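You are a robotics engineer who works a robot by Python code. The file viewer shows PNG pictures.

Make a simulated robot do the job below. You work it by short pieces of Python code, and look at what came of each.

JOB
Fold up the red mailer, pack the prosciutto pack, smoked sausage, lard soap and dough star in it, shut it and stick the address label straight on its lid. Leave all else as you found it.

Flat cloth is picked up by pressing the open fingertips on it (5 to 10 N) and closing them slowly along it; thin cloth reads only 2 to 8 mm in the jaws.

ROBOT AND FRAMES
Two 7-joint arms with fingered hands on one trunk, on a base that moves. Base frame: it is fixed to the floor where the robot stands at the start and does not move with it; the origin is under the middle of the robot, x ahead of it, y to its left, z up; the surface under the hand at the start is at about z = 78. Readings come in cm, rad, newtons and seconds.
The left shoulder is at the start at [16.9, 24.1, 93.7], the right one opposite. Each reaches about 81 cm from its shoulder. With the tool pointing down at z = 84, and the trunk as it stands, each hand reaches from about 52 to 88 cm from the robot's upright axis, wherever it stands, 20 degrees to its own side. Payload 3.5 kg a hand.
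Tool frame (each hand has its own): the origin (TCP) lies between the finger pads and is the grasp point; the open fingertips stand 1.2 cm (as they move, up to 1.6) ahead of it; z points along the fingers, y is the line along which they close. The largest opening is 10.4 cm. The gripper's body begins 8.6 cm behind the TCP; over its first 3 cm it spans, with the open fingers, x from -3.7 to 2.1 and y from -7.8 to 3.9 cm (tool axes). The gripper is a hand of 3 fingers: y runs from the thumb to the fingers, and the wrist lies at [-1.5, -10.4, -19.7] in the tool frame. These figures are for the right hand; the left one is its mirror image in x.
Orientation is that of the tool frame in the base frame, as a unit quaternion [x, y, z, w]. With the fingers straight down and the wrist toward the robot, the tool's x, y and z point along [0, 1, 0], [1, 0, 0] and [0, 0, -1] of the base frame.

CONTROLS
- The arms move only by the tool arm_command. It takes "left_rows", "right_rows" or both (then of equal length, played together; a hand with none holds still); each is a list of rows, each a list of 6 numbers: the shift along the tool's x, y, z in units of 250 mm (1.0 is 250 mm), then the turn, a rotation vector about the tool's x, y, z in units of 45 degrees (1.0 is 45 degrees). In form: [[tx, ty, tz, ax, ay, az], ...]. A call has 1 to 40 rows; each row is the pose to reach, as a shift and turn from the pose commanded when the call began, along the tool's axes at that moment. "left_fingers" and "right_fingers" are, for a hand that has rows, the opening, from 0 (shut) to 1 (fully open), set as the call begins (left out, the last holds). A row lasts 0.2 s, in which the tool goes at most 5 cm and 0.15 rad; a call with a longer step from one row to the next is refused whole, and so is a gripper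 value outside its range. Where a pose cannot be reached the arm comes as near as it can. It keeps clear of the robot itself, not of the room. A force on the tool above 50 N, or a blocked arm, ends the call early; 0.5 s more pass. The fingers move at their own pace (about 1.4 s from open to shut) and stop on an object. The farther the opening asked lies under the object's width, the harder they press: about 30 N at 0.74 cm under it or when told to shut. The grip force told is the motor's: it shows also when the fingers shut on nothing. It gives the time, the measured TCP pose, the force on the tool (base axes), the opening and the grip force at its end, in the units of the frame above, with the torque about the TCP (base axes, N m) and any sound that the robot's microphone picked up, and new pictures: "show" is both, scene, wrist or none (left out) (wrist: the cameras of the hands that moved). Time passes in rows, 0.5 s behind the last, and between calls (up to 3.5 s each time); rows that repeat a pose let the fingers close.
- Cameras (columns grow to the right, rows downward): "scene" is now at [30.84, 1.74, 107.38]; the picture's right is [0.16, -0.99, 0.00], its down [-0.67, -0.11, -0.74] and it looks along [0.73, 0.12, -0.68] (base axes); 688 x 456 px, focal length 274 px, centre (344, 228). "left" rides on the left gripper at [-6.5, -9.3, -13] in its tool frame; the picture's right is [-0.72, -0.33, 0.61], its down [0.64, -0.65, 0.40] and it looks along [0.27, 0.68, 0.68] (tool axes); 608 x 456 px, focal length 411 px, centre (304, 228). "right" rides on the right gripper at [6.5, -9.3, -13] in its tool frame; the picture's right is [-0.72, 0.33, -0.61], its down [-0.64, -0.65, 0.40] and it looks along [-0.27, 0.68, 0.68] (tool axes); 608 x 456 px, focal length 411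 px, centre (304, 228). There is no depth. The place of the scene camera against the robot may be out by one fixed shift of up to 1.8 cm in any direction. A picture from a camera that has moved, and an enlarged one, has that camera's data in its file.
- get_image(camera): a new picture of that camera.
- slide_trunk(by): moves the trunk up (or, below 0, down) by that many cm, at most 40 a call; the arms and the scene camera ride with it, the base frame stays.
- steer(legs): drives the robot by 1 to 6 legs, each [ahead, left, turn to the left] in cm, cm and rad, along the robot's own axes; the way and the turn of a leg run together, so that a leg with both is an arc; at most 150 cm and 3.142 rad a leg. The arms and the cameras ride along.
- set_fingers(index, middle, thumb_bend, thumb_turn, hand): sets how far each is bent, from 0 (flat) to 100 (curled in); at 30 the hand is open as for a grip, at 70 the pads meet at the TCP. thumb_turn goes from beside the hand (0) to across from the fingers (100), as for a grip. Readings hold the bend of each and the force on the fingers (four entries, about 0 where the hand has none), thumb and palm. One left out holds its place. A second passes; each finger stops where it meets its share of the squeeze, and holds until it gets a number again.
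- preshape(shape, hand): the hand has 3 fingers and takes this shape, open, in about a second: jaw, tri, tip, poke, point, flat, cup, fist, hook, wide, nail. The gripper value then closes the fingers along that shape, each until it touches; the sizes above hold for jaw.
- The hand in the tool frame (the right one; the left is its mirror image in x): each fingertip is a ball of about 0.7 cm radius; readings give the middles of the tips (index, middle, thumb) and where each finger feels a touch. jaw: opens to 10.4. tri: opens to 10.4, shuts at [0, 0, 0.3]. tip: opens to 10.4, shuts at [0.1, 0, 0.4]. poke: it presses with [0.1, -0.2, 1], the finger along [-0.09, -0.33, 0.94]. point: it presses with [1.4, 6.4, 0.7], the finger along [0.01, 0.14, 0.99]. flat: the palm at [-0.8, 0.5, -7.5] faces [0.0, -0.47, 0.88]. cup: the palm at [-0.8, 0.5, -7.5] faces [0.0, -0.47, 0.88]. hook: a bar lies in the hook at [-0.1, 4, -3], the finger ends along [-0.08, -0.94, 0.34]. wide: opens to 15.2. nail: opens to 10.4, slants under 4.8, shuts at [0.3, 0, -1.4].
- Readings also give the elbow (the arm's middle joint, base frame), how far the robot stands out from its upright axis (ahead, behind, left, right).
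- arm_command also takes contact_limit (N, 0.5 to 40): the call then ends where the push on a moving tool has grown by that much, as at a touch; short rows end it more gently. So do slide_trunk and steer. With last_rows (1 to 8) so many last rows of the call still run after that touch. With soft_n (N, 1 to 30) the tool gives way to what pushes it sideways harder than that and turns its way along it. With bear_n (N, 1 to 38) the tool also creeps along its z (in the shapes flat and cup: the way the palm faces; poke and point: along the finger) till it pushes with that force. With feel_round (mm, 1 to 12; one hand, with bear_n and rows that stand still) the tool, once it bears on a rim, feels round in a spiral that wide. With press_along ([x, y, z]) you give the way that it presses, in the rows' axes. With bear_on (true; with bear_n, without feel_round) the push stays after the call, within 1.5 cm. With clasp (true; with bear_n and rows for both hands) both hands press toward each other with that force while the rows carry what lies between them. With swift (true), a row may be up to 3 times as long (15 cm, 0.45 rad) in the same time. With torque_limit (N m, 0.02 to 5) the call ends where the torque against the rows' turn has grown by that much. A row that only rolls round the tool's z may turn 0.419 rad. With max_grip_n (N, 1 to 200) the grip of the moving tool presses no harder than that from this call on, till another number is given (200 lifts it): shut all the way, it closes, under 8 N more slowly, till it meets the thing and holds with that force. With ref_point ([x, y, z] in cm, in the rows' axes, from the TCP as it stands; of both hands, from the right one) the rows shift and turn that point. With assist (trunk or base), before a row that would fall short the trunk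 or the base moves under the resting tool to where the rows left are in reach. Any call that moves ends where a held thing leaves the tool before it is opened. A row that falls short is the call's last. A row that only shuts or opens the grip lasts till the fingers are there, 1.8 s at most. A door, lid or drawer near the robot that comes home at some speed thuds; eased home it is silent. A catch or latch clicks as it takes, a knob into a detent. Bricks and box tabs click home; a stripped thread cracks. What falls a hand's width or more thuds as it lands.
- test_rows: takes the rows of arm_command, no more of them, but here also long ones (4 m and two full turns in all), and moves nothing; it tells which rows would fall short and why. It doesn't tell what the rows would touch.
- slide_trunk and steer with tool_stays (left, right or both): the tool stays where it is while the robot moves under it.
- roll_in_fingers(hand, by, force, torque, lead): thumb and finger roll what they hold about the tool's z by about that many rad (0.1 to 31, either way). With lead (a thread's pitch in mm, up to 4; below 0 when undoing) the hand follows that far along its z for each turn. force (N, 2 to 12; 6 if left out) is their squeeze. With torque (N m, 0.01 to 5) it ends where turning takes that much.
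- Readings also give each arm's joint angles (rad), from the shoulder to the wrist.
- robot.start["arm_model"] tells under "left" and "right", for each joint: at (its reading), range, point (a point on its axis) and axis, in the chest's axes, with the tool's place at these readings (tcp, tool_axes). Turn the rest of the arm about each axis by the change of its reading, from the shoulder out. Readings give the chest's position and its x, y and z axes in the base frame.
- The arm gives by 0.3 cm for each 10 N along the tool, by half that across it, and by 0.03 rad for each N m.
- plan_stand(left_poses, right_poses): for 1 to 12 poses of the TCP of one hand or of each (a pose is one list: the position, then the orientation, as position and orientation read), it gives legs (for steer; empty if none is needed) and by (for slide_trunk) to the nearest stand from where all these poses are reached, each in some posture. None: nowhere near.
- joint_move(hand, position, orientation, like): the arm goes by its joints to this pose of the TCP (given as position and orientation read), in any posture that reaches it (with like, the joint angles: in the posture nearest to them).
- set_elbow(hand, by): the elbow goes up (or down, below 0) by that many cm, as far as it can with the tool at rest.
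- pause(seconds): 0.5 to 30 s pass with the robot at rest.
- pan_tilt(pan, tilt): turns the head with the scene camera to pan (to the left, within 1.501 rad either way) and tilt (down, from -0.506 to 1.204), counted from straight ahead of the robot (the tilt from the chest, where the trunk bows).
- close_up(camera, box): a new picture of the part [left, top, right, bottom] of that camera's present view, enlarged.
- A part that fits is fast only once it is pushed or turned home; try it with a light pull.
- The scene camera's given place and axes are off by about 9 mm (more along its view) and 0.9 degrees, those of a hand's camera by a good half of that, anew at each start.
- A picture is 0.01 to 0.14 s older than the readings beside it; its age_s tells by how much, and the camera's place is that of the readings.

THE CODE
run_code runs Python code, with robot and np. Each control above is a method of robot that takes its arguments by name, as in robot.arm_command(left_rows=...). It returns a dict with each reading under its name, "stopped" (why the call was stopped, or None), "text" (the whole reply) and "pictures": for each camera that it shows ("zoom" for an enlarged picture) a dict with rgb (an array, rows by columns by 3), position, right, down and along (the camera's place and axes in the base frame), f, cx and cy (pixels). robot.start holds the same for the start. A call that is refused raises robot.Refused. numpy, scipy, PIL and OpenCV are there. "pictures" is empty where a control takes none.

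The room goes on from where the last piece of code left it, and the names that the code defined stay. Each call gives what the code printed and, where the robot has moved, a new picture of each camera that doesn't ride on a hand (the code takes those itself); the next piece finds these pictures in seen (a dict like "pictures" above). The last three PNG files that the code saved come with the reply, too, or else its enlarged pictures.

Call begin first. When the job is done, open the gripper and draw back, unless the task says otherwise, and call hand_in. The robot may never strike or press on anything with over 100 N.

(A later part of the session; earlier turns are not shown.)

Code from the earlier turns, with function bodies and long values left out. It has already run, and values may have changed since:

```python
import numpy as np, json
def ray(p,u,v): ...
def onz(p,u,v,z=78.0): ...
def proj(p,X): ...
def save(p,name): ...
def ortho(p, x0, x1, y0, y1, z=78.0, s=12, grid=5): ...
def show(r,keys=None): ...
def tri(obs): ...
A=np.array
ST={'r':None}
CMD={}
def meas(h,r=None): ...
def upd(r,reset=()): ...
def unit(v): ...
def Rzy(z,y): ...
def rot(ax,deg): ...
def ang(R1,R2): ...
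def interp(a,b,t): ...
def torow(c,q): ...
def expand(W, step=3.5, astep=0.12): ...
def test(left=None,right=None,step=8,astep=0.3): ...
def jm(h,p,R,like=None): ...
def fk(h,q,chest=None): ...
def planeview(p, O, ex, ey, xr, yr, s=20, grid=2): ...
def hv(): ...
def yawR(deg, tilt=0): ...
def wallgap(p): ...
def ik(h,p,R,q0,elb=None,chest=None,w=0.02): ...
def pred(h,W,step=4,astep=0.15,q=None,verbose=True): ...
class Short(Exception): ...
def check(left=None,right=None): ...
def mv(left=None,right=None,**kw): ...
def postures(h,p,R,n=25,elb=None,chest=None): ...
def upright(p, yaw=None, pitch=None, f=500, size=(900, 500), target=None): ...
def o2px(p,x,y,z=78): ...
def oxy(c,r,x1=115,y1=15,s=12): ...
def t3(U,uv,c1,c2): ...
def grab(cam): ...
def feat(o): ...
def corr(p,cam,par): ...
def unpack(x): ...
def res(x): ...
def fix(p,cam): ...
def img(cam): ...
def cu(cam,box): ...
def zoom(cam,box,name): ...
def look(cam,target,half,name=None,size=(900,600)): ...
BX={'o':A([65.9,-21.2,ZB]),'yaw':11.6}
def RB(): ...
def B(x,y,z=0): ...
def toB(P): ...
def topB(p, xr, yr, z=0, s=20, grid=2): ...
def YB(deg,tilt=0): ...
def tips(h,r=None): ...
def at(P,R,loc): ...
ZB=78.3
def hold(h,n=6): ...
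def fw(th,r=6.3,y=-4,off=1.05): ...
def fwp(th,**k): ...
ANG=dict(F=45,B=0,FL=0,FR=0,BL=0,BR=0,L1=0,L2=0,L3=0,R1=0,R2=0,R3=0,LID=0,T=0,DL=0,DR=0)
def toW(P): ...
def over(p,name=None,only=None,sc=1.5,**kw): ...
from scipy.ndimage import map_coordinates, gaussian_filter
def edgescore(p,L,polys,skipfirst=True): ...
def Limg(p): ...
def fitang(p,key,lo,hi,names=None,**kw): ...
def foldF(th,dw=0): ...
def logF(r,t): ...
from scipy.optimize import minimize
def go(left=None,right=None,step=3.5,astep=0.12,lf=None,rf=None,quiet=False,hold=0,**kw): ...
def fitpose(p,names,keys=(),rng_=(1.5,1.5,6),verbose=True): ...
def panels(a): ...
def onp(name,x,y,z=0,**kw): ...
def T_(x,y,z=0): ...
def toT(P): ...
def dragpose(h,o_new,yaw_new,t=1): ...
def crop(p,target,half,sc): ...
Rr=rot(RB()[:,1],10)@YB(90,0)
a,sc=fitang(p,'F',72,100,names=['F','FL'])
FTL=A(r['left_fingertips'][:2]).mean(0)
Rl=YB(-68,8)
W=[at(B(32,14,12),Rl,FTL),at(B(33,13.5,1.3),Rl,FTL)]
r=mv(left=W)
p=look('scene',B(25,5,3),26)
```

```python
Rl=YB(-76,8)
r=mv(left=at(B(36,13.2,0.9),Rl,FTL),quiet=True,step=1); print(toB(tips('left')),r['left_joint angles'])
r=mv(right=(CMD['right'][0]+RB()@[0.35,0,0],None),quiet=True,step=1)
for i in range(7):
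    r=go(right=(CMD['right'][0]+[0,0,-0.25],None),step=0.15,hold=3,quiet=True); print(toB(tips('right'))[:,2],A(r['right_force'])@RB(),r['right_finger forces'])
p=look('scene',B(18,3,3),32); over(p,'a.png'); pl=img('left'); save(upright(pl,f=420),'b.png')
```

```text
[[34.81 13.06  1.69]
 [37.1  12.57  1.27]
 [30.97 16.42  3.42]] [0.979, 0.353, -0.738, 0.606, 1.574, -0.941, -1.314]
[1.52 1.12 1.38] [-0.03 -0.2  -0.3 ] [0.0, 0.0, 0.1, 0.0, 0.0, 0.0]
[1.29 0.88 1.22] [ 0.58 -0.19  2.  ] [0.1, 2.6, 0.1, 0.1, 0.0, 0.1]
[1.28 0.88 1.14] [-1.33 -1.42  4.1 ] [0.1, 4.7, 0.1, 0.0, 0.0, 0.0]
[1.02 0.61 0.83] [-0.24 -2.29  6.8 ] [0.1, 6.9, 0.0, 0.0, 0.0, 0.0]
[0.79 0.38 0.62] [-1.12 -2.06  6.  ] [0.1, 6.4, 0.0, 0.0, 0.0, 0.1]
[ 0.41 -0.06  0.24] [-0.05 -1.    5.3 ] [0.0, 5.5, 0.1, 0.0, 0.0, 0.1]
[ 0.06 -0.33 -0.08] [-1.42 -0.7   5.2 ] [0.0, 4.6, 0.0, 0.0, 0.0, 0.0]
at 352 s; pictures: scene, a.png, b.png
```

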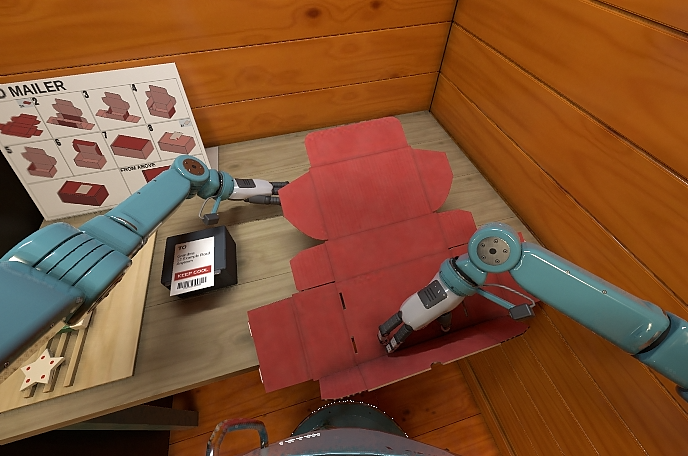

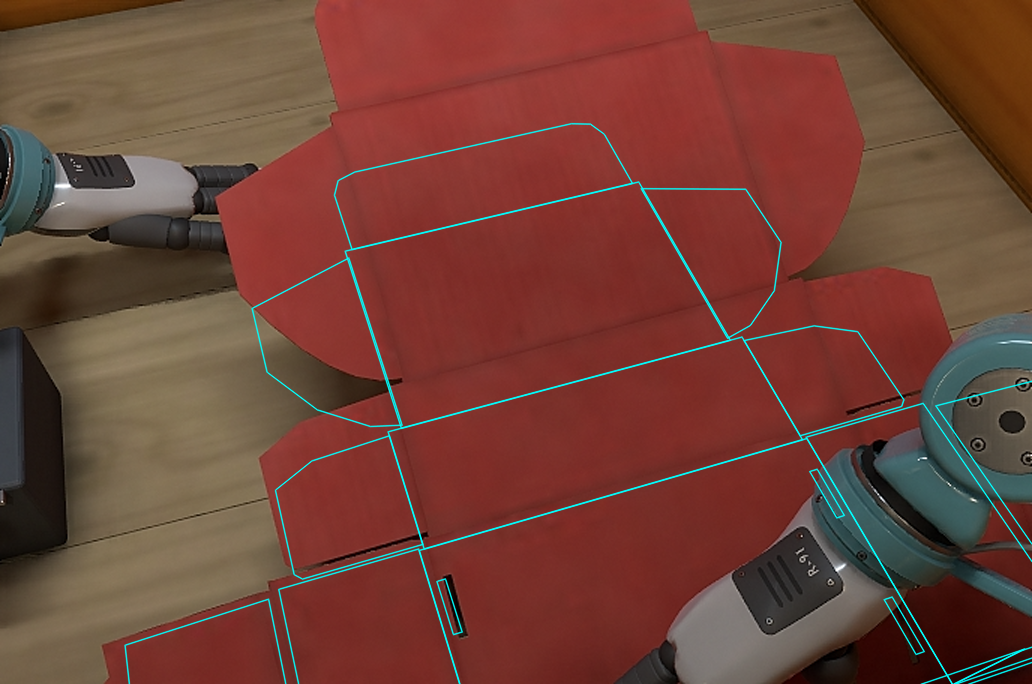

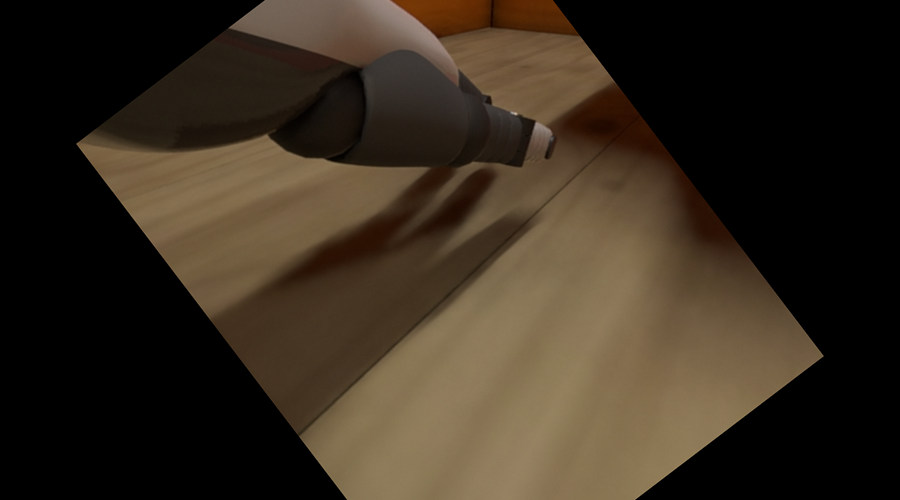

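```python
r=mv(left=at(B(35.5,13,3.5),Rl,FTL),quiet=True,step=1)
r=upd(robot.set_fingers(index=0,middle=5,thumb_bend=98,thumb_turn=58,hand='left')); print(r['left_fingertips'])
FTL=A(r['left_fingertips'][0])
Rl=YB(-72,10)
W=[at(B(34.2,7.2,3.5),Rl,FTL)]
pred('left',W)
r=mv(left=W,step=1,quiet=True); print(toB(tips('left')))
for i in range(3):
    r=go(right=(CMD['right'][0]+[0,0,0.7],None),step=0.15,hold=2,quiet=True,_ok=None) if False else go(right=(CMD['right'][0]+[0,0,0.7],None),step=0.15,hold=2,quiet=True)
    print(toB(tips('right'))[:,2],r['right_finger forces'],r['left_finger forces'])
p=look('scene',B(14,3,3),36); over(p,'a.png',B=10)
```

```text
[[-1.06, 9.62, -2.44], [1.12, 9.92, -1.24], [-3.94, 3.89, -4.51]]
left err 0.00 0.000 wall 65.4 q [ 0.93  0.33 -0.8   0.82  1.44 -0.81 -1.01] elb [ 56.83  23.25 102.61] wrist [82.16 13.81 95.34]
[[34.13  7.26  3.56]
 [36.35  7.45  2.42]
 [29.92 12.38  4.03]]
[0.86 0.46 0.73] [0.1, 4.4, 0.0, 0.0, 0.0, 0.0] [0.0, 0.0, 0.1, 0.0, 0.1, 0.0]
[1.38 0.98 1.33] [0.1, 0.1, 0.0, 0.0, 0.0, 0.0] [0.3, 0.0, 0.1, 0.1, 0.3, 0.0]
[2.   1.6  1.95] [0.0, 0.0, 0.0, 0.1, 0.1, 0.1] [0.4, 0.0, 0.0, 0.1, 0.0, 0.1]
at 364 s; pictures: scene, a.png
```

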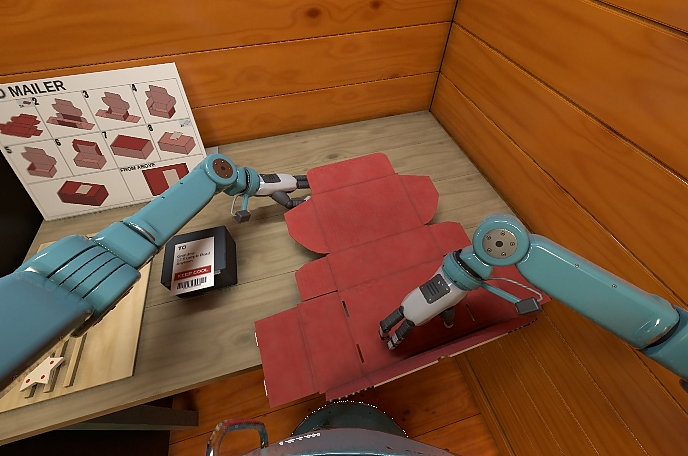

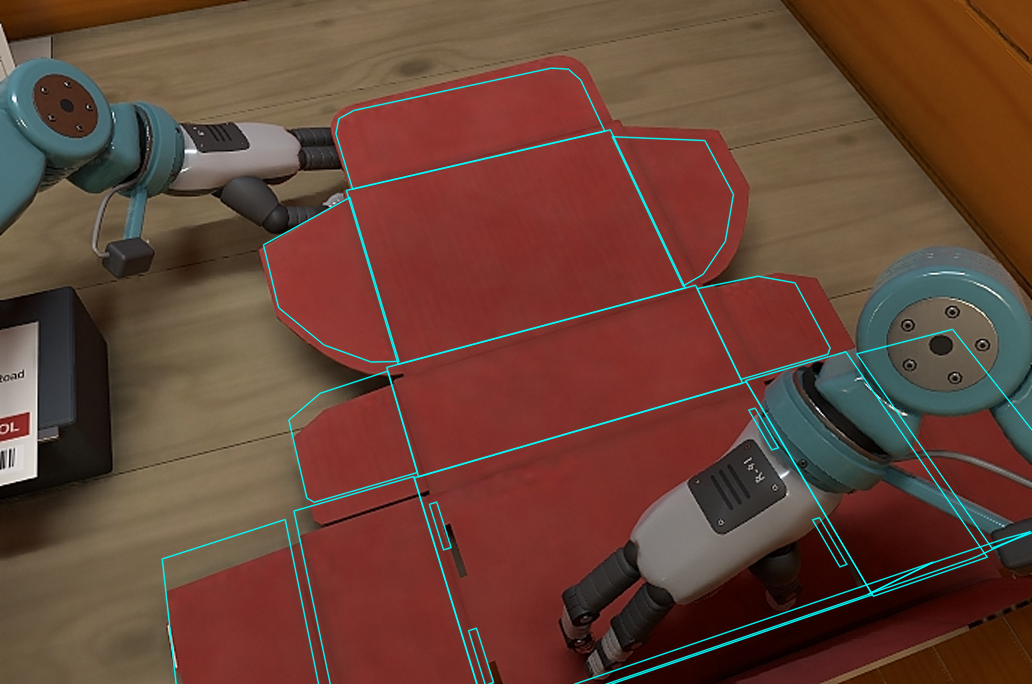

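```python
r=mv(right=[(B(-3,0,3.5),Rr)],rf=0.15,step=1,hold=3,quiet=True)
r=mv(right=[(B(0,-2,4),YB(45,0)),(B(2.5,-2,3.5),YB(0,0))],quiet=True)
BX['o']=B(-1.3,-0.5); ANG['B']=12
p=look('scene',B(8,0,3),38); fitpose(p,['L1','L3','slotL1','slotL2','R3'],rng_=(1.5,1.5,3)); print(toT(BX['o'])); over(p,'a.png'); print(toB(tips('right')),toB(tips('left')))
```

```text
fit [ 55.95 -20.62  78.3 ] 9.14 {} score 0.23
[2.09 2.75 0.3 ]
[[ 5.31 -0.9   3.15]
 [ 5.25 -2.66  3.12]
 [ 2.24 -1.58  3.24]] [[35.48  7.4   3.53]
 [37.84  7.58  2.37]
 [30.91 12.21  4.69]]
at 372 s; pictures: scene, a.png
```

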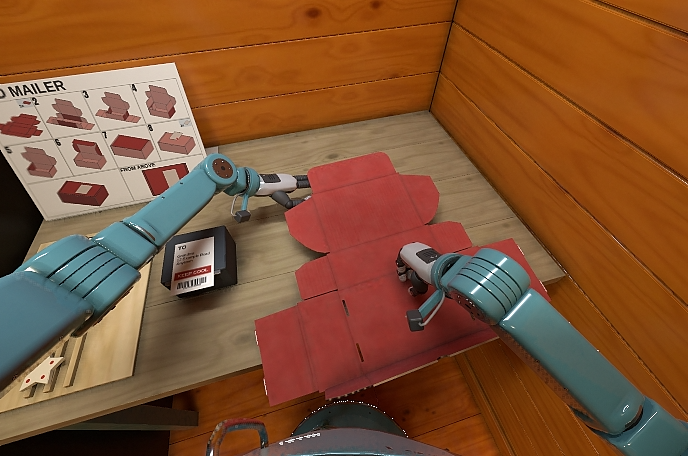

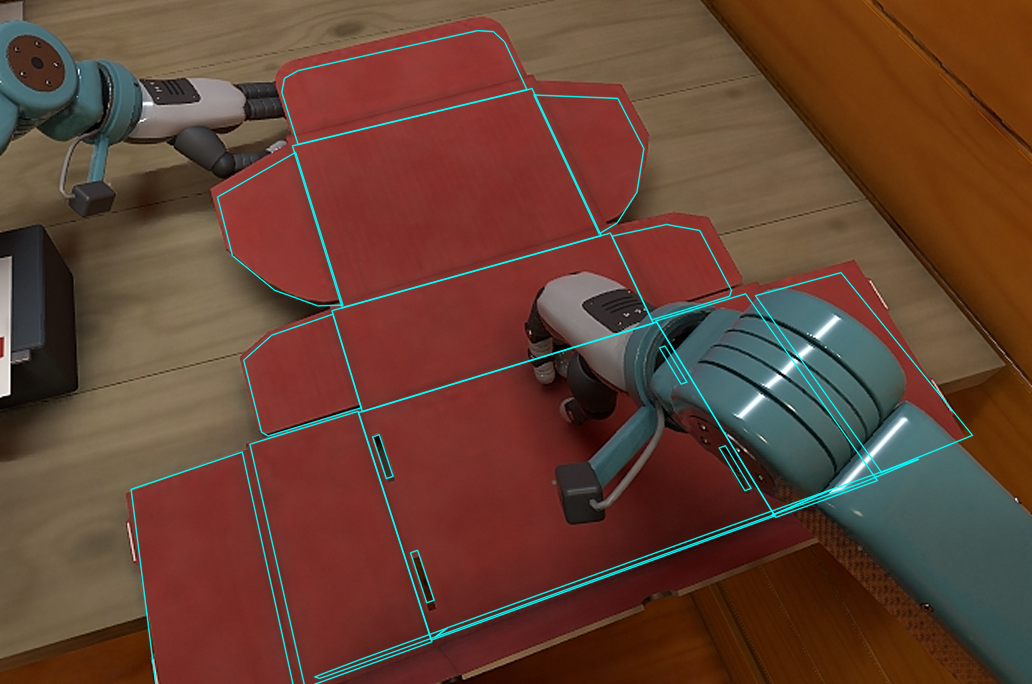

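```python
r=go(right=(B(4.2,-1,1.3),None),step=0.3,quiet=True)
r=hold('right',20); print(toB(tips('right')))
p=look('scene',B(8,0,3),38); fitpose(p,['L1','L3','slotL1','slotL2','R3'],rng_=(1,1,3)); print(toT(BX['o']))
print(fitang(p,'F',40,100,names=['F','FL']))
over(p,'a.png'); print(toB(tips('left')))
```

```text
L p=[86.67  0.85 77.8 ] F=[ 0.9  0.8 -0.5] w=5.27 ff=[0.5 0.  0.  0.  1.  0. ] elb=[ 56.53  23.4  102.75]
R p=[ 60.22 -20.99  79.5 ] F=[-2.8 -1.7 19.9] w=1.64 ff=[ 6.   0.1  0.   0.1 14.4  0. ] elb=[ 28.13 -40.11  92.93]
right joints allow a turn about the tool's z of: [1.047, -4.189]
stops so far: 1
[[ 5.56 -0.49  0.83]
 [ 5.59 -2.14  0.77]
 [ 2.46 -1.16  0.97]]
fit [ 55.7  -20.62  78.3 ] 9.76 {} score 0.36
[1.85 2.78 0.3 ]
(np.float64(80.5), np.float64(0.39))
[[35.62  6.88  3.77]
 [38.02  7.1   2.44]
 [31.14 11.83  4.65]]
at 375 s; pictures: scene, a.png
```

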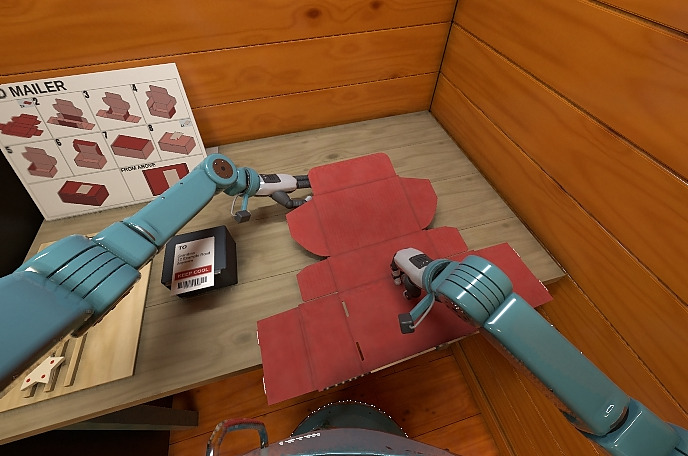

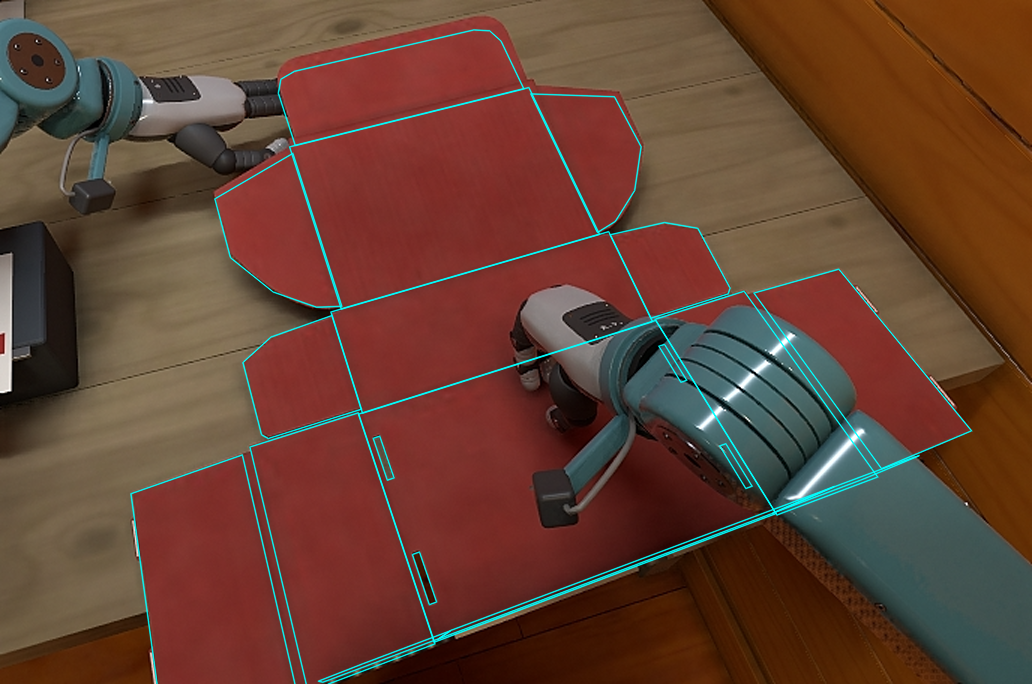

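```python
def lidp(th,rad=28,y=7.8,yaw=-74):
    t=np.radians(th); roll=np.interp(th,[8,90,140],[0,25,45])
    R=rot(RB()[:,1],-roll)@YB(yaw,10)
    return at(B(7.9+rad*np.cos(t),y,rad*np.sin(t)),R,FTL)
W=[lidp(t) for t in range(10,86,5)]
pred('left',W); print(check(left=W))
for th in [20,30,40,55,70,85]:
    r=mv(left=[lidp(t) for t in (th-7,th-3,th)],step=1.0,hold=2,quiet=True)
    print(th,A(r['left_force'])@RB(),r['left_finger forces'],toB(tips('right'))[2],r['right_force'])
    if th==40: p=look('scene',B(14,3,10),34); over(p,'b.png',B=35,LID=10)
p=look('scene',B(8,3,14),34); over(p,'a.png',B=78,LID=12)
```

```text
left err 1.51 0.056 wall 64.1 q [ 0.58  0.4  -0.55  2.5   0.55 -1.6  -0.11] elb [49.26 26.97 96.85] wrist [ 54.35   8.9  117.6 ]
(False, 'left hand would fall short: row 16 (row 16: joint 4 at its end (1 is at the shoulder); short by 2.3 cm and 0.035 rad; the last pose is in reach with the trunk moved by 5.0 cm; with assist the robot looks for a place from which the rows are in reach)\nleft fingertips at the last pose, as now bent (base frame): [[64.3, -11.3, 106.4], [66.8, -10.7, 106.2], [59.1, -7.1, 105.4]]')
STOPPED: stopped in row 2 (left hand): the held thing left the tool; the commanded pose is now the measured one
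L p=[86.69  0.84 77.74] F=[1.  0.3 0.3] w=5.28 ff=[0.4 0.  0.  0.1 0.5 0. ] elb=[ 56.81  23.28 102.59]
R p=[ 60.21 -21.01  79.49] F=[-3.2 -2.5 19.7] w=1.61 ff=[ 5.1  0.   0.   0.1 14.2  0. ] elb=[ 28.35 -40.26  93.35]
left joints allow a turn about the tool's z of: [0.175, -2.269]
stops so far: 1
stopped in row 2 (left hand): the held thing left the tool; the commanded pose is now the measured one
Traceback (most recent call last):
  File "code55", line 9, in <module>
    r=mv(left=[lidp(t) for t in (th-7,th-3,th)],step=1.0,hold=2,quiet=True)
  File "code15", line 20, in mv
    return go(left,right,**kw)
  File "code37", line 30, in go
    if r['stopped'] and 'contact_limit' not in kw and 'torque_limit' not in kw and not kw.get('_ok'): raise Short('stopped')
                                                                                                      ^^^^^^^^^^^^^^^^^^^^^^
Short: stopped
at 376 s; pictures: scene
```

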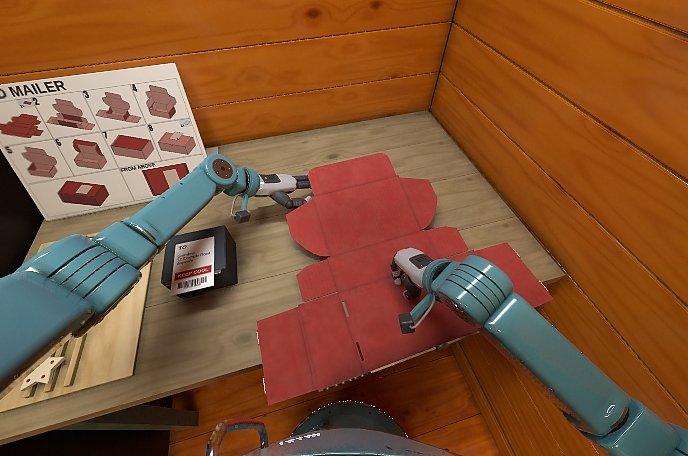

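```python
def mvr(left=None,right=None,**kw):
    # for pushing moves: go on after the false 'held thing left' stop
    L=None if left is None else (list(left) if isinstance(left,list) else [left])
    Rr_=None if right is None else (list(right) if isinstance(right,list) else [right])
    for k in range(4):
        try: return mv(None if L is None else list(L),None if Rr_ is None else list(Rr_),**kw)
        except Short as e:
            if str(e)!='stopped' or 'held thing left' not in str(ST['r']['stopped']): raise
            h='left' if L is not None else 'right'; WW=L if L is not None else Rr_
            i=int(np.argmin([np.linalg.norm(A(w[0])-CMD[h][0]) for w in WW]))
            L=None if L is None else L[i:]; Rr_=None if Rr_ is None else Rr_[i:]
    raise Short('again and again')
def lidp(th,rad=28,y=7.8):
    t=np.radians(th)
    R=YB(np.interp(th,[8,70],[-74,-88]),np.interp(th,[8,70],[10,24]))
    return at(B(7.9+rad*np.cos(t),y,rad*np.sin(t)),R,FTL)
W=[lidp(t) for t in range(10,86,5)]
pred('left',W); ok,t=check(left=W); print(t)
if ok:
  for th in [20,30,40,55,70,85]:
    r=mvr(left=[lidp(t) for t in (th-7,th-3,th)],step=1.0,hold=2,quiet=True)
    print(th,A(r['left_force'])@RB(),r['left_finger forces'],toB(tips('right'))[2],r['right_force'])
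    if th==40: p=look('scene',B(14,3,10),34); over(p,'b.png',B=35,LID=10)
  p=look('scene',B(8,3,14),34); over(p,'a.png',B=78,LID=12)
```

```text
left err 0.00 0.000 wall 66.4 q [ 0.69  0.81 -0.67  2.26  1.29 -0.93 -0.2 ] elb [ 49.84  37.39 103.89] wrist [ 61.92  14.17 113.82]
every row is in reach
left fingertips at the last pose, as now bent (base frame): [[64.6, -11.3, 106.2], [66.9, -11.5, 105.2], [60.5, -6.0, 105.6]]
STOPPED: stopped in row 2 (left hand): the held thing left the tool; the commanded pose is now the measured one
L p=[86.62  0.85 77.85] F=[ 0.4  0.2 -0.7] w=5.04 ff=[0.7 0.  0.  0.  0.  0.1] elb=[ 56.68  23.34 102.28]
R p=[ 60.23 -21.02  79.49] F=[-3.6 -2.3 20.3] w=1.59 ff=[ 1.8  0.   0.   0.1 18.6  0.1] elb=[ 28.35 -40.26  93.35]
left joints allow a turn about the tool's z of: [0.175, -2.269]
stops so far: 1
stopped in row 2 (left hand): the held thing left the tool; the commanded pose is now the measured one
20 [ 1.09  1.03 -0.9 ] [1.6, 0.0, 0.0, 0.1, 0.0, 0.1] [ 2.77 -1.13  0.89] [-4.6, -3.4, 20.6]
30 [ 0.66  0.9  -0.4 ] [1.6, 0.0, 0.0, 0.0, 0.0, 0.0] [ 4.   -0.8   0.88] [-2.5, -0.2, 18.4]
40 [1.34 0.68 0.  ] [1.6, 0.0, 0.0, 0.0, 0.0, 0.0] [ 3.96 -0.9   0.92] [-0.3, 0.3, 21.5]
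55 [ 1.87 -0.32 -0.1 ] [1.2, 0.1, 0.0, 0.0, 0.1, 0.0] [ 3.91 -0.95  0.89] [-0.6, -0.1, 21.0]
70 [ 1.87 -0.32  0.1 ] [1.1, 0.1, 0.0, 0.0, 0.0, 0.0] [ 3.9  -0.96  0.89] [0.0, 0.0, 20.2]
85 [ 0.67 -0.22  0.6 ] [0.9, 0.0, 0.0, 0.0, 0.0, 0.0] [ 3.89 -0.96  0.89] [-1.0, -0.4, 20.3]
at 392 s; pictures: scene, b.png, a.png
```

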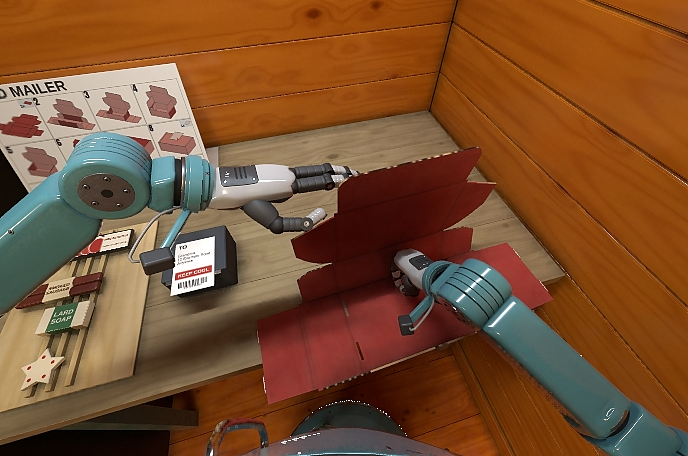

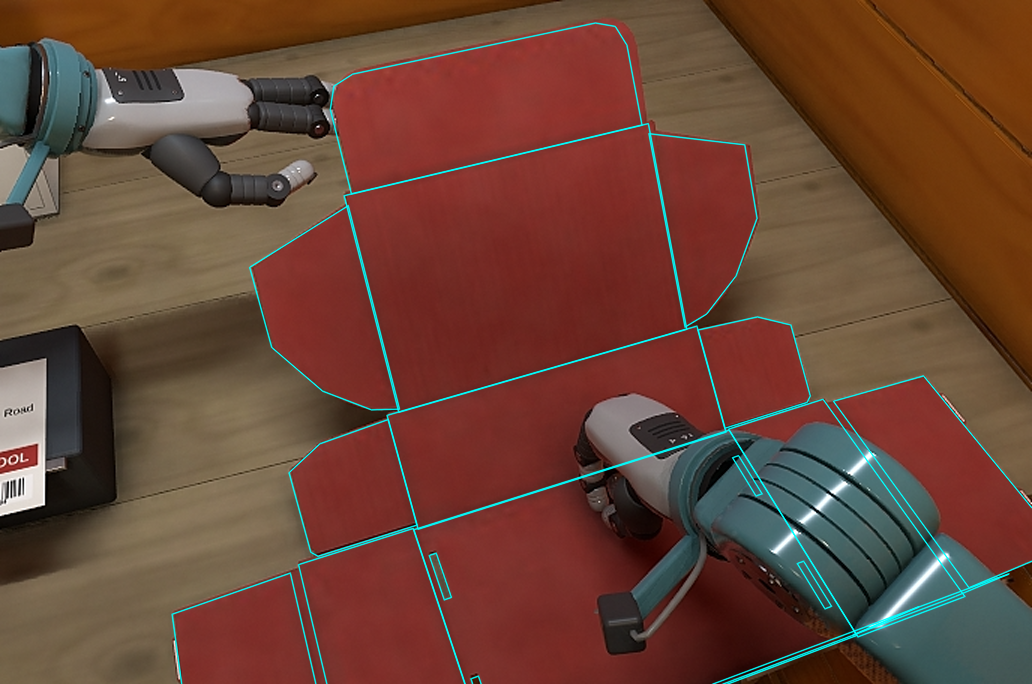

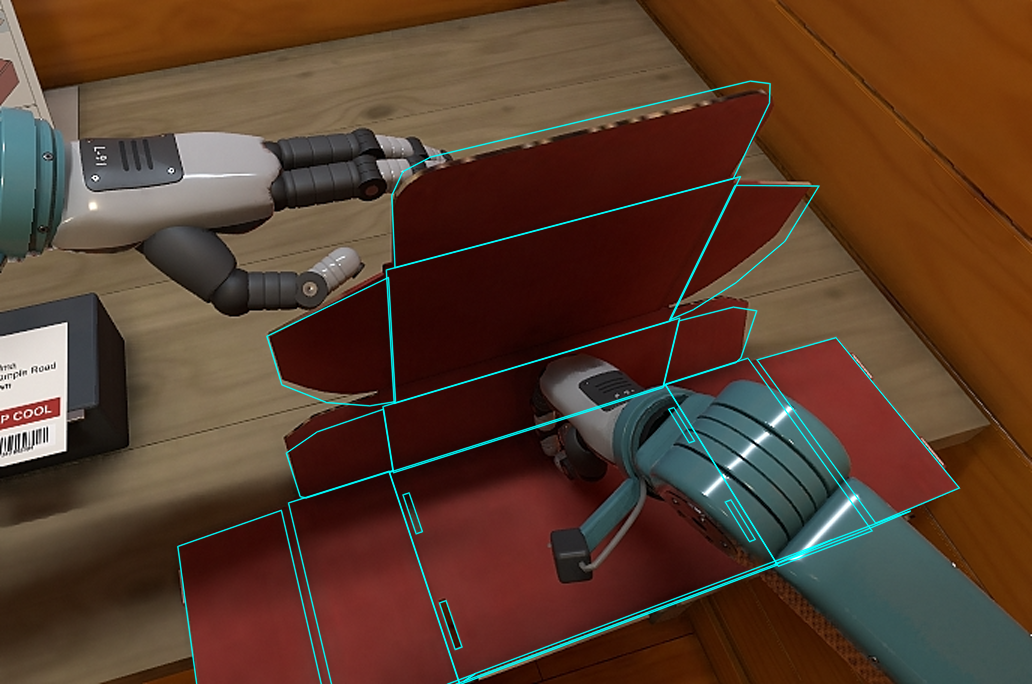

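```python
def fitangs(p,keys,names,span=12,verbose=True):
    L=Limg(p); Lb=[gaussian_filter(x,2.5) for x in L]; a=dict(ANG); x0=A([ANG[k] for k in keys],float)
    def f(x,L_):
        a.update(zip(keys,x)); P=panels(a); return -edgescore(p,L_,[P[n] for n in names])
    import itertools
    g=np.linspace(-span,span,9 if len(keys)<3 else 5)
    c=sorted((f(x0+A(d),Lb),d) for d in itertools.product(g,repeat=len(keys)))
    sols=[]
    for sc,d in c[:4]:
        x=x0+A(d)
        for L_ in (Lb,L):
            s=minimize(f,x,args=(L_,),method='Nelder-Mead',options=dict(initial_simplex=np.vstack([x,x+2*np.eye(len(x))]),xatol=0.1,fatol=1e-4)); x=s.x
        sols.append((s.fun,tuple(x)))
    sols.sort(); ANG.update({k:round(float(v),1) for k,v in zip(keys,sols[0][1])})
    if verbose: print({k:ANG[k] for k in keys},'score %.2f'%-sols[0][0])
ANG.update(B=73,LID=18,T=3); fitangs(p,['B','LID','T'],['BL','BR','DL','DR','T'],span=8)
robot.pause(seconds=3)
for th in [70,55,45,35]:
    r=mvr(left=[lidp(t) for t in (th+7,th+3,th)],step=1.5,hold=2,quiet=True); print(th,r['left_finger forces'])
    if max(r['left_finger forces'])<0.2: break
p=look('scene',B(14,3,10),36); ANG.update(B=th+5,LID=0,T=0); fitangs(p,['B','LID'],['BL','BR','DL','DR','T'],span=14); over(p,'a.png')
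```

```text
{'B': 67.1, 'LID': 26.9, 'T': 2.1} score 0.43
70 [0.6, 0.0, 0.0, 0.0, 0.1, 0.1]
55 [0.3, 0.1, 0.1, 0.0, 0.1, 0.0]
45 [0.0, 0.0, 0.0, 0.0, 0.0, 0.0]
{'B': 44.0, 'LID': 8.9} score 0.41
at 401 s; pictures: scene, a.png
```

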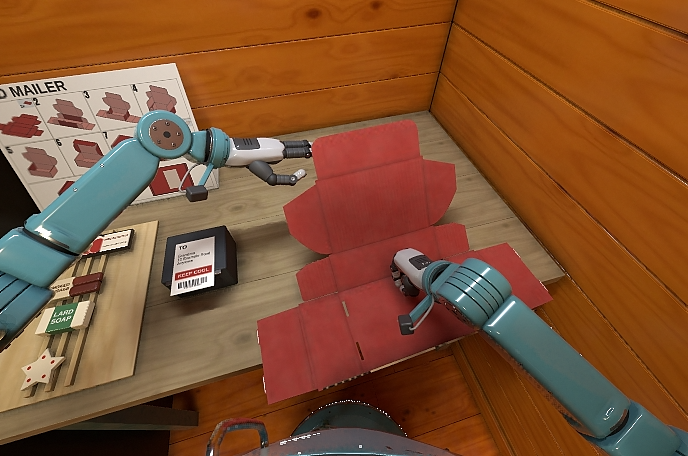

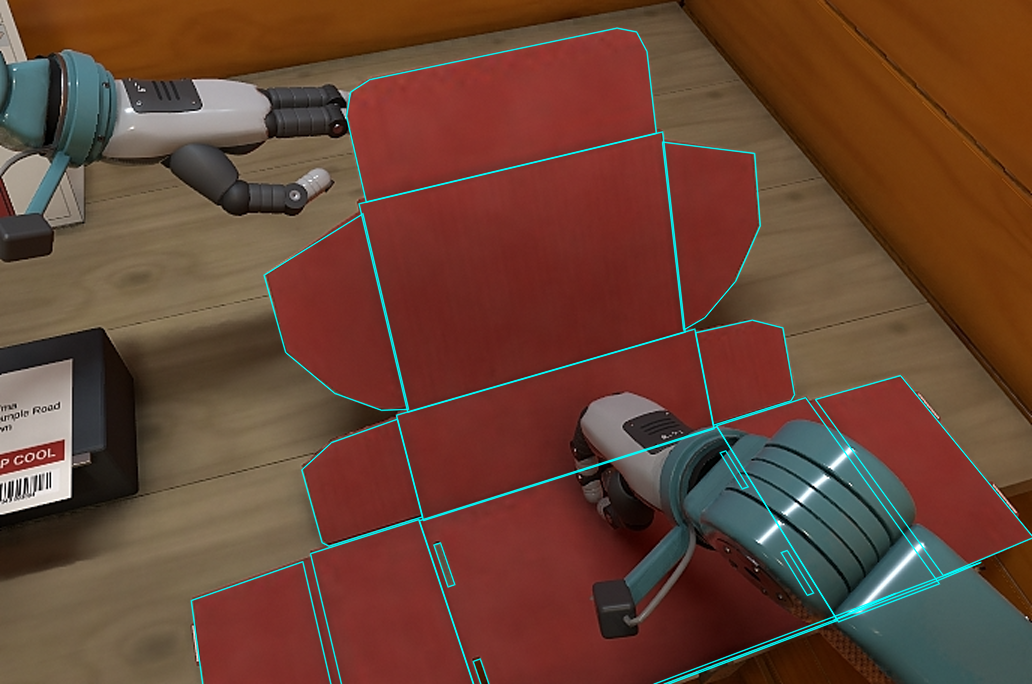

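```python
P0,R0=CMD['left']
r=mv(left=[(P0+RB()@[1,6,0],R0),(P0+RB()@[0,13,3],R0)],quiet=True)
def release(h,dz=1.0):
    # take the push off, then resync the commanded pose
    r=go(**{h:(CMD[h][0]+[0,0,dz+0.6],None)},step=0.4,hold=2,quiet=True) 
    CMD[h]=meas(h); return r
def release(h,dz=0.8):
    for k in range(3):
        try: r=go(**{h:(CMD[h][0]+[0,0,dz+0.6],None)},step=0.4,hold=2,quiet=True); break
        except Short as e:
            if 'held thing left' not in str(ST['r']['stopped']): raise
    CMD[h]=meas(h); return ST['r']
r=release('right'); print(toB(tips('right')))
r=mv(right=[(B(4.5,0,1.7),YB(0,0))],step=1,quiet=True); print(toB(tips('right')))
r=mvr(right=[(B(10.3,0,1.7),YB(0,0))],step=0.4); print(toB(tips('right')))
r=mvr(right=[(B(7,0,3),YB(0,0))],step=1,quiet=True)
BX['o']=B(3.7,0)
p=look('scene',B(8,0,8),38); fitpose(p,['L1','L3','slotL1','slotL2','R3','BL','BR'],rng_=(1.5,1.5,4)); print(toT(BX['o'])); over(p,'a.png')
```

```text
STOPPED: stopped in row 6 (right hand): the held thing left the tool; the commanded pose is now the measured one
L p=[78.05 12.69 95.53] F=[ 1.   0.  -0.5] w=5.2 ff=[0.1 0.  0.1 0.  0.  0. ] elb=[ 49.38  40.08 107.15]
R p=[ 60.06 -21.18  79.69] F=[0.6 0.9 0.5] w=1.45 ff=[0.  0.  0.1 0.  0.  0. ] elb=[ 28.25 -39.94  93.36]
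right joints allow a turn about the tool's z of: [1.047, -4.189]
stops so far: 1
stopped in row 6 (right hand): the held thing left the tool; the commanded pose is now the measured one
[[ 5.71 -0.77  2.34]
 [ 5.65 -2.41  2.31]
 [ 2.67 -1.24  2.41]]
[[ 6.11  0.61  1.42]
 [ 6.09 -1.03  1.38]
 [ 3.08  0.08  1.49]]
L p=[78.06 12.69 95.49] F=[-0.1 -1.   0.1] w=5.21 ff=[0.  0.  0.1 0.1 0.  0. ] elb=[ 49.38  40.08 107.15]
R p=[ 65.81 -18.84  79.89] F=[-0.8  0.1 -0.3] w=1.58 ff=[0.1 0.  0.  0.  0.  0. ] elb=[ 33.22 -37.18  93.45]
right joints allow a turn about the tool's z of: [0.873, -3.665]
stops so far: 1
[[11.63  0.62  1.23]
 [11.75 -1.04  1.19]
 [ 8.74  0.07  1.3 ]]
fit [ 56.6  -20.85  78.3 ] 10.67 {} score 0.18
[2.71 2.44 0.3 ]
at 411 s; pictures: scene, a.png
```

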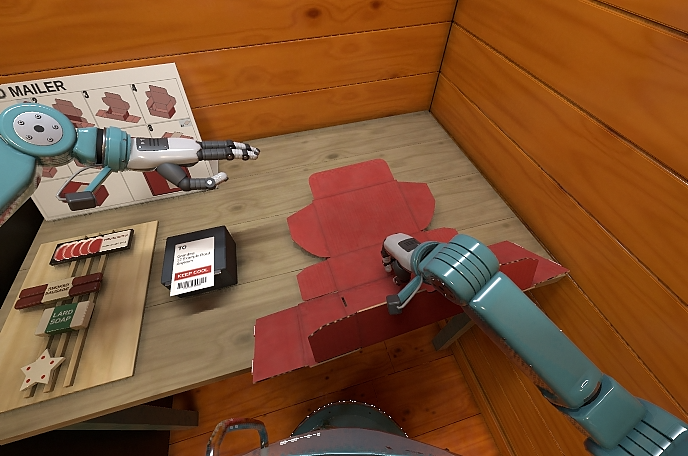

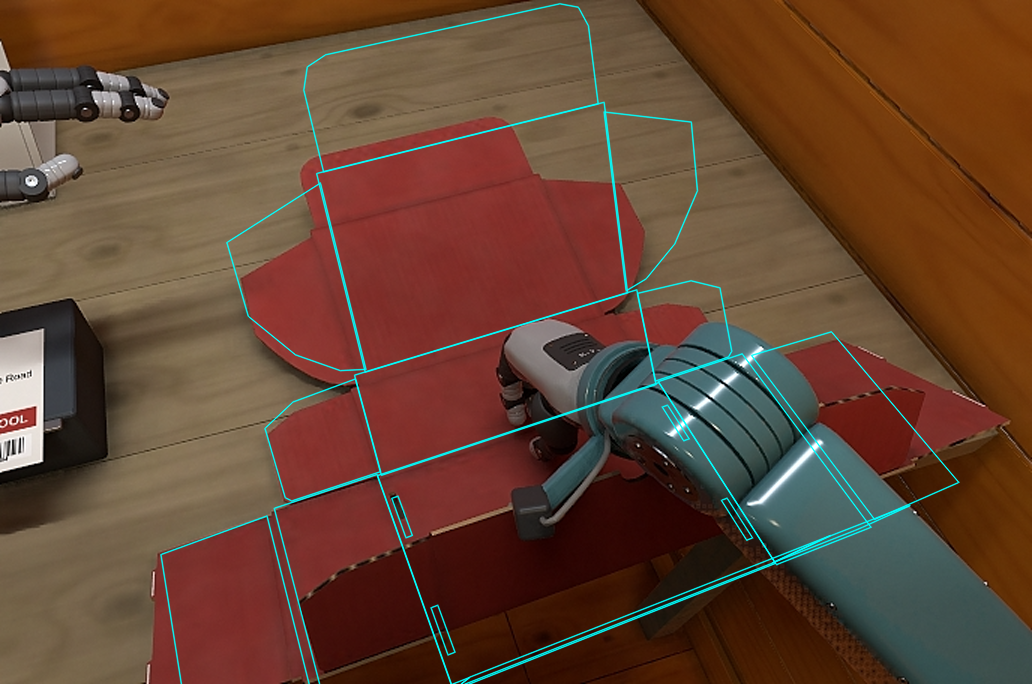

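```python
print(ST['r']['right_force'],ST['r']['right_finger forces'])
BX['o']=A([55.7,-20.62,ZB]); BX['yaw']=9.76
pl=img('left'); save(upright(pl,f=420,size=(900,700)),'b.png')
pr=img('right'); save(upright(pr,f=420,size=(900,700)),'c.png')
p=look('scene',B(5,0,6),30,'a.png')
```

```text
[0.1, 0.3, 0.1] [0.1, 0.1, 0.0, 0.1, 0.5, 0.0]
at 411 s; pictures: b.png, c.png, a.png
```

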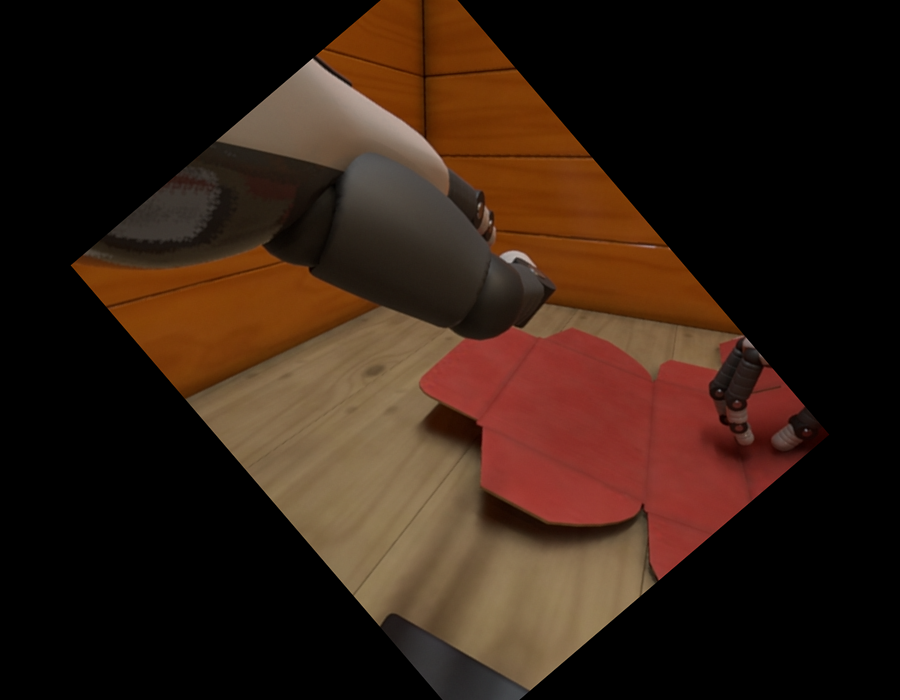

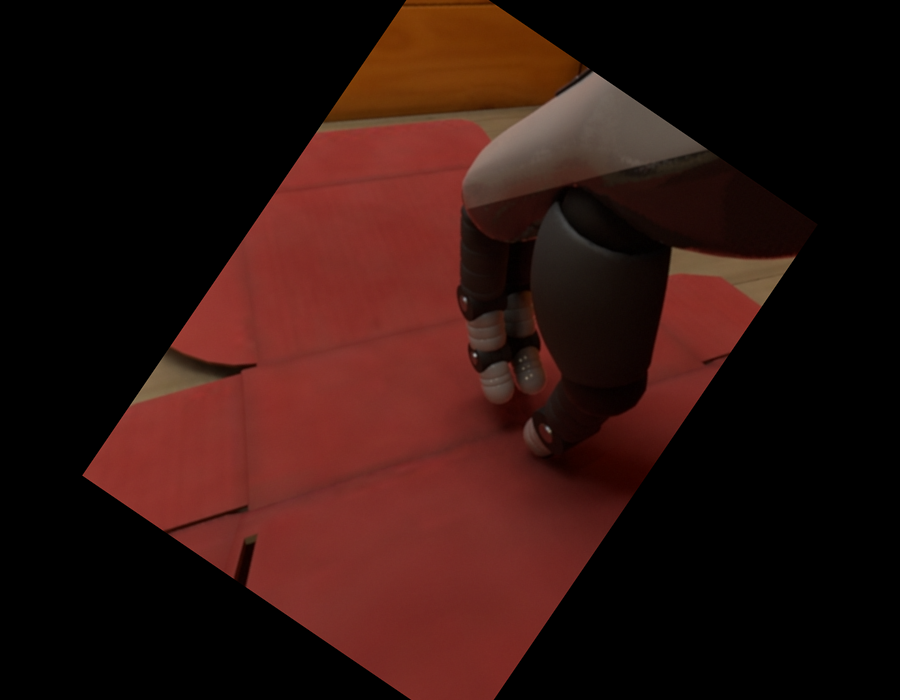

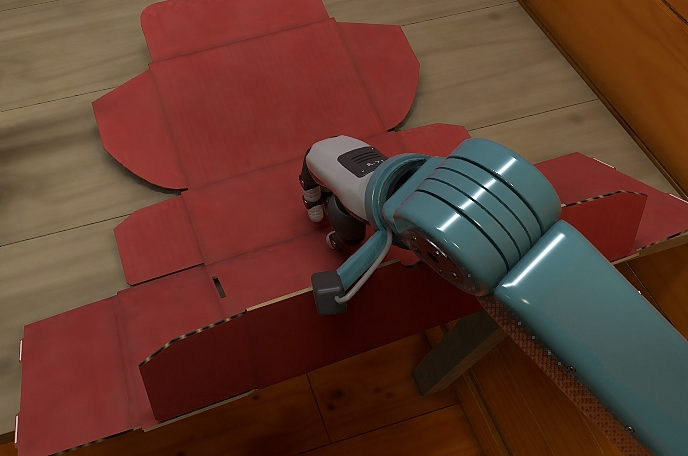

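```python
r=mvr(right=[(B(7.5,0,10),YB(0,0))],step=1,quiet=True)
r=mvr(right=[(B(3.5,0,10),YB(0,0)),(B(3.5,0,6),YB(0,0))],step=0.7,quiet=True); print(r['right_finger forces'])
r=mvr(right=[(B(3.5,0,3),YB(0,0)),(B(3.5,0,1.5),YB(0,0))],step=0.5,quiet=True); print(r['right_finger forces'])
p=look('scene',B(8,0,8),38); fitpose(p,['L1','L3','slotL1','slotL2','R3','BL','BR'],rng_=(1.5,1.5,4)); print(toT(BX['o'])); fitangs(p,['B','LID'],['BL','BR','DL','DR','T'],span=14); over(p,'a.png')
```

```text
[0.0, 0.0, 0.0, 0.1, 0.1, 0.0]
[0.1, 0.2, 0.0, 0.1, 0.0, 0.0]
fit [ 56.01 -20.6   78.3 ] 9.53 {} score 0.36
[2.15 2.76 0.3 ]
{'B': 37.9, 'LID': 4.8} score 0.41
at 418 s; pictures: scene, a.png
```

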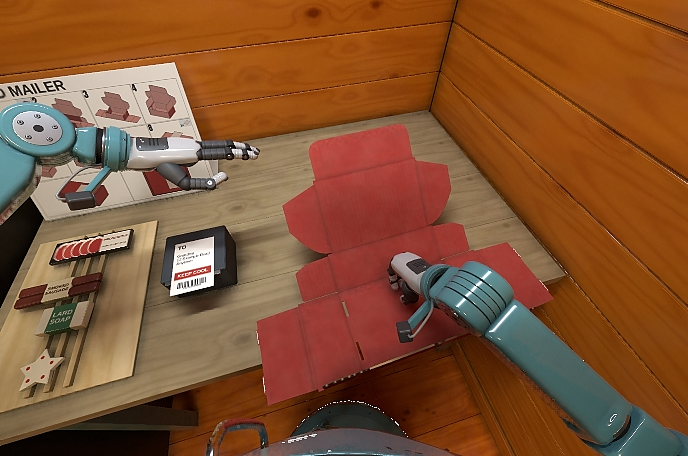

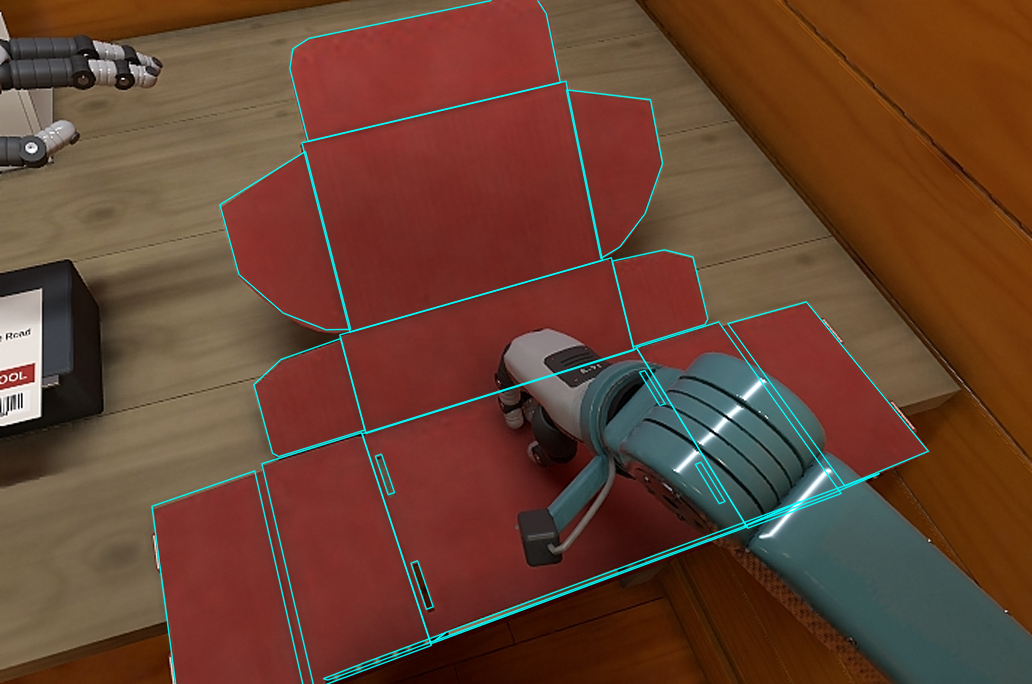

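```python
r=mvr(right=[(B(2.0,0,1.45),YB(0,0))],rf=0.8,step=0.3,hold=5,quiet=True); print(toB(tips('right')),r['right_finger forces'])
P0=CMD['right'][0].copy()
for d in [1.5,3,5]:
    r=mvr(right=[(P0+RB()@[d,0,0],YB(0,0))],step=0.35,hold=2,quiet=True); print(toB(tips('right'))[0],r['right_finger forces'],r['right_force'])
BX['o']=B(4,0)
p=look('scene',B(8,0,8),38); fitpose(p,['L1','L3','slotL1','slotL2','R3','BL','BR'],rng_=(2,1.5,4)); print(toT(BX['o'])); over(p,'a.png')
```

```text
[[ 6.8   0.75  1.07]
 [ 6.88 -1.03  1.1 ]
 [-3.03  0.07  1.14]] [0.1, 0.0, 0.0, 0.0, 0.1, 0.0]
[8.39 0.67 1.13] [0.5, 0.0, 0.0, 0.0, 0.0, 0.0] [-0.5, 0.1, 0.2]
[9.85 0.62 1.14] [0.2, 2.0, 0.0, 0.0, 0.0, 0.0] [-0.1, 0.2, 2.2]
[11.86  0.67  1.15] [1.9, 0.8, 0.1, 0.0, 0.2, 0.0] [-0.3, -0.7, 2.3]
fit [ 59.69 -19.02  78.3 ] 3.18 {} score 0.35
[5.99 3.89 0.3 ]
at 425 s; pictures: scene, a.png
```

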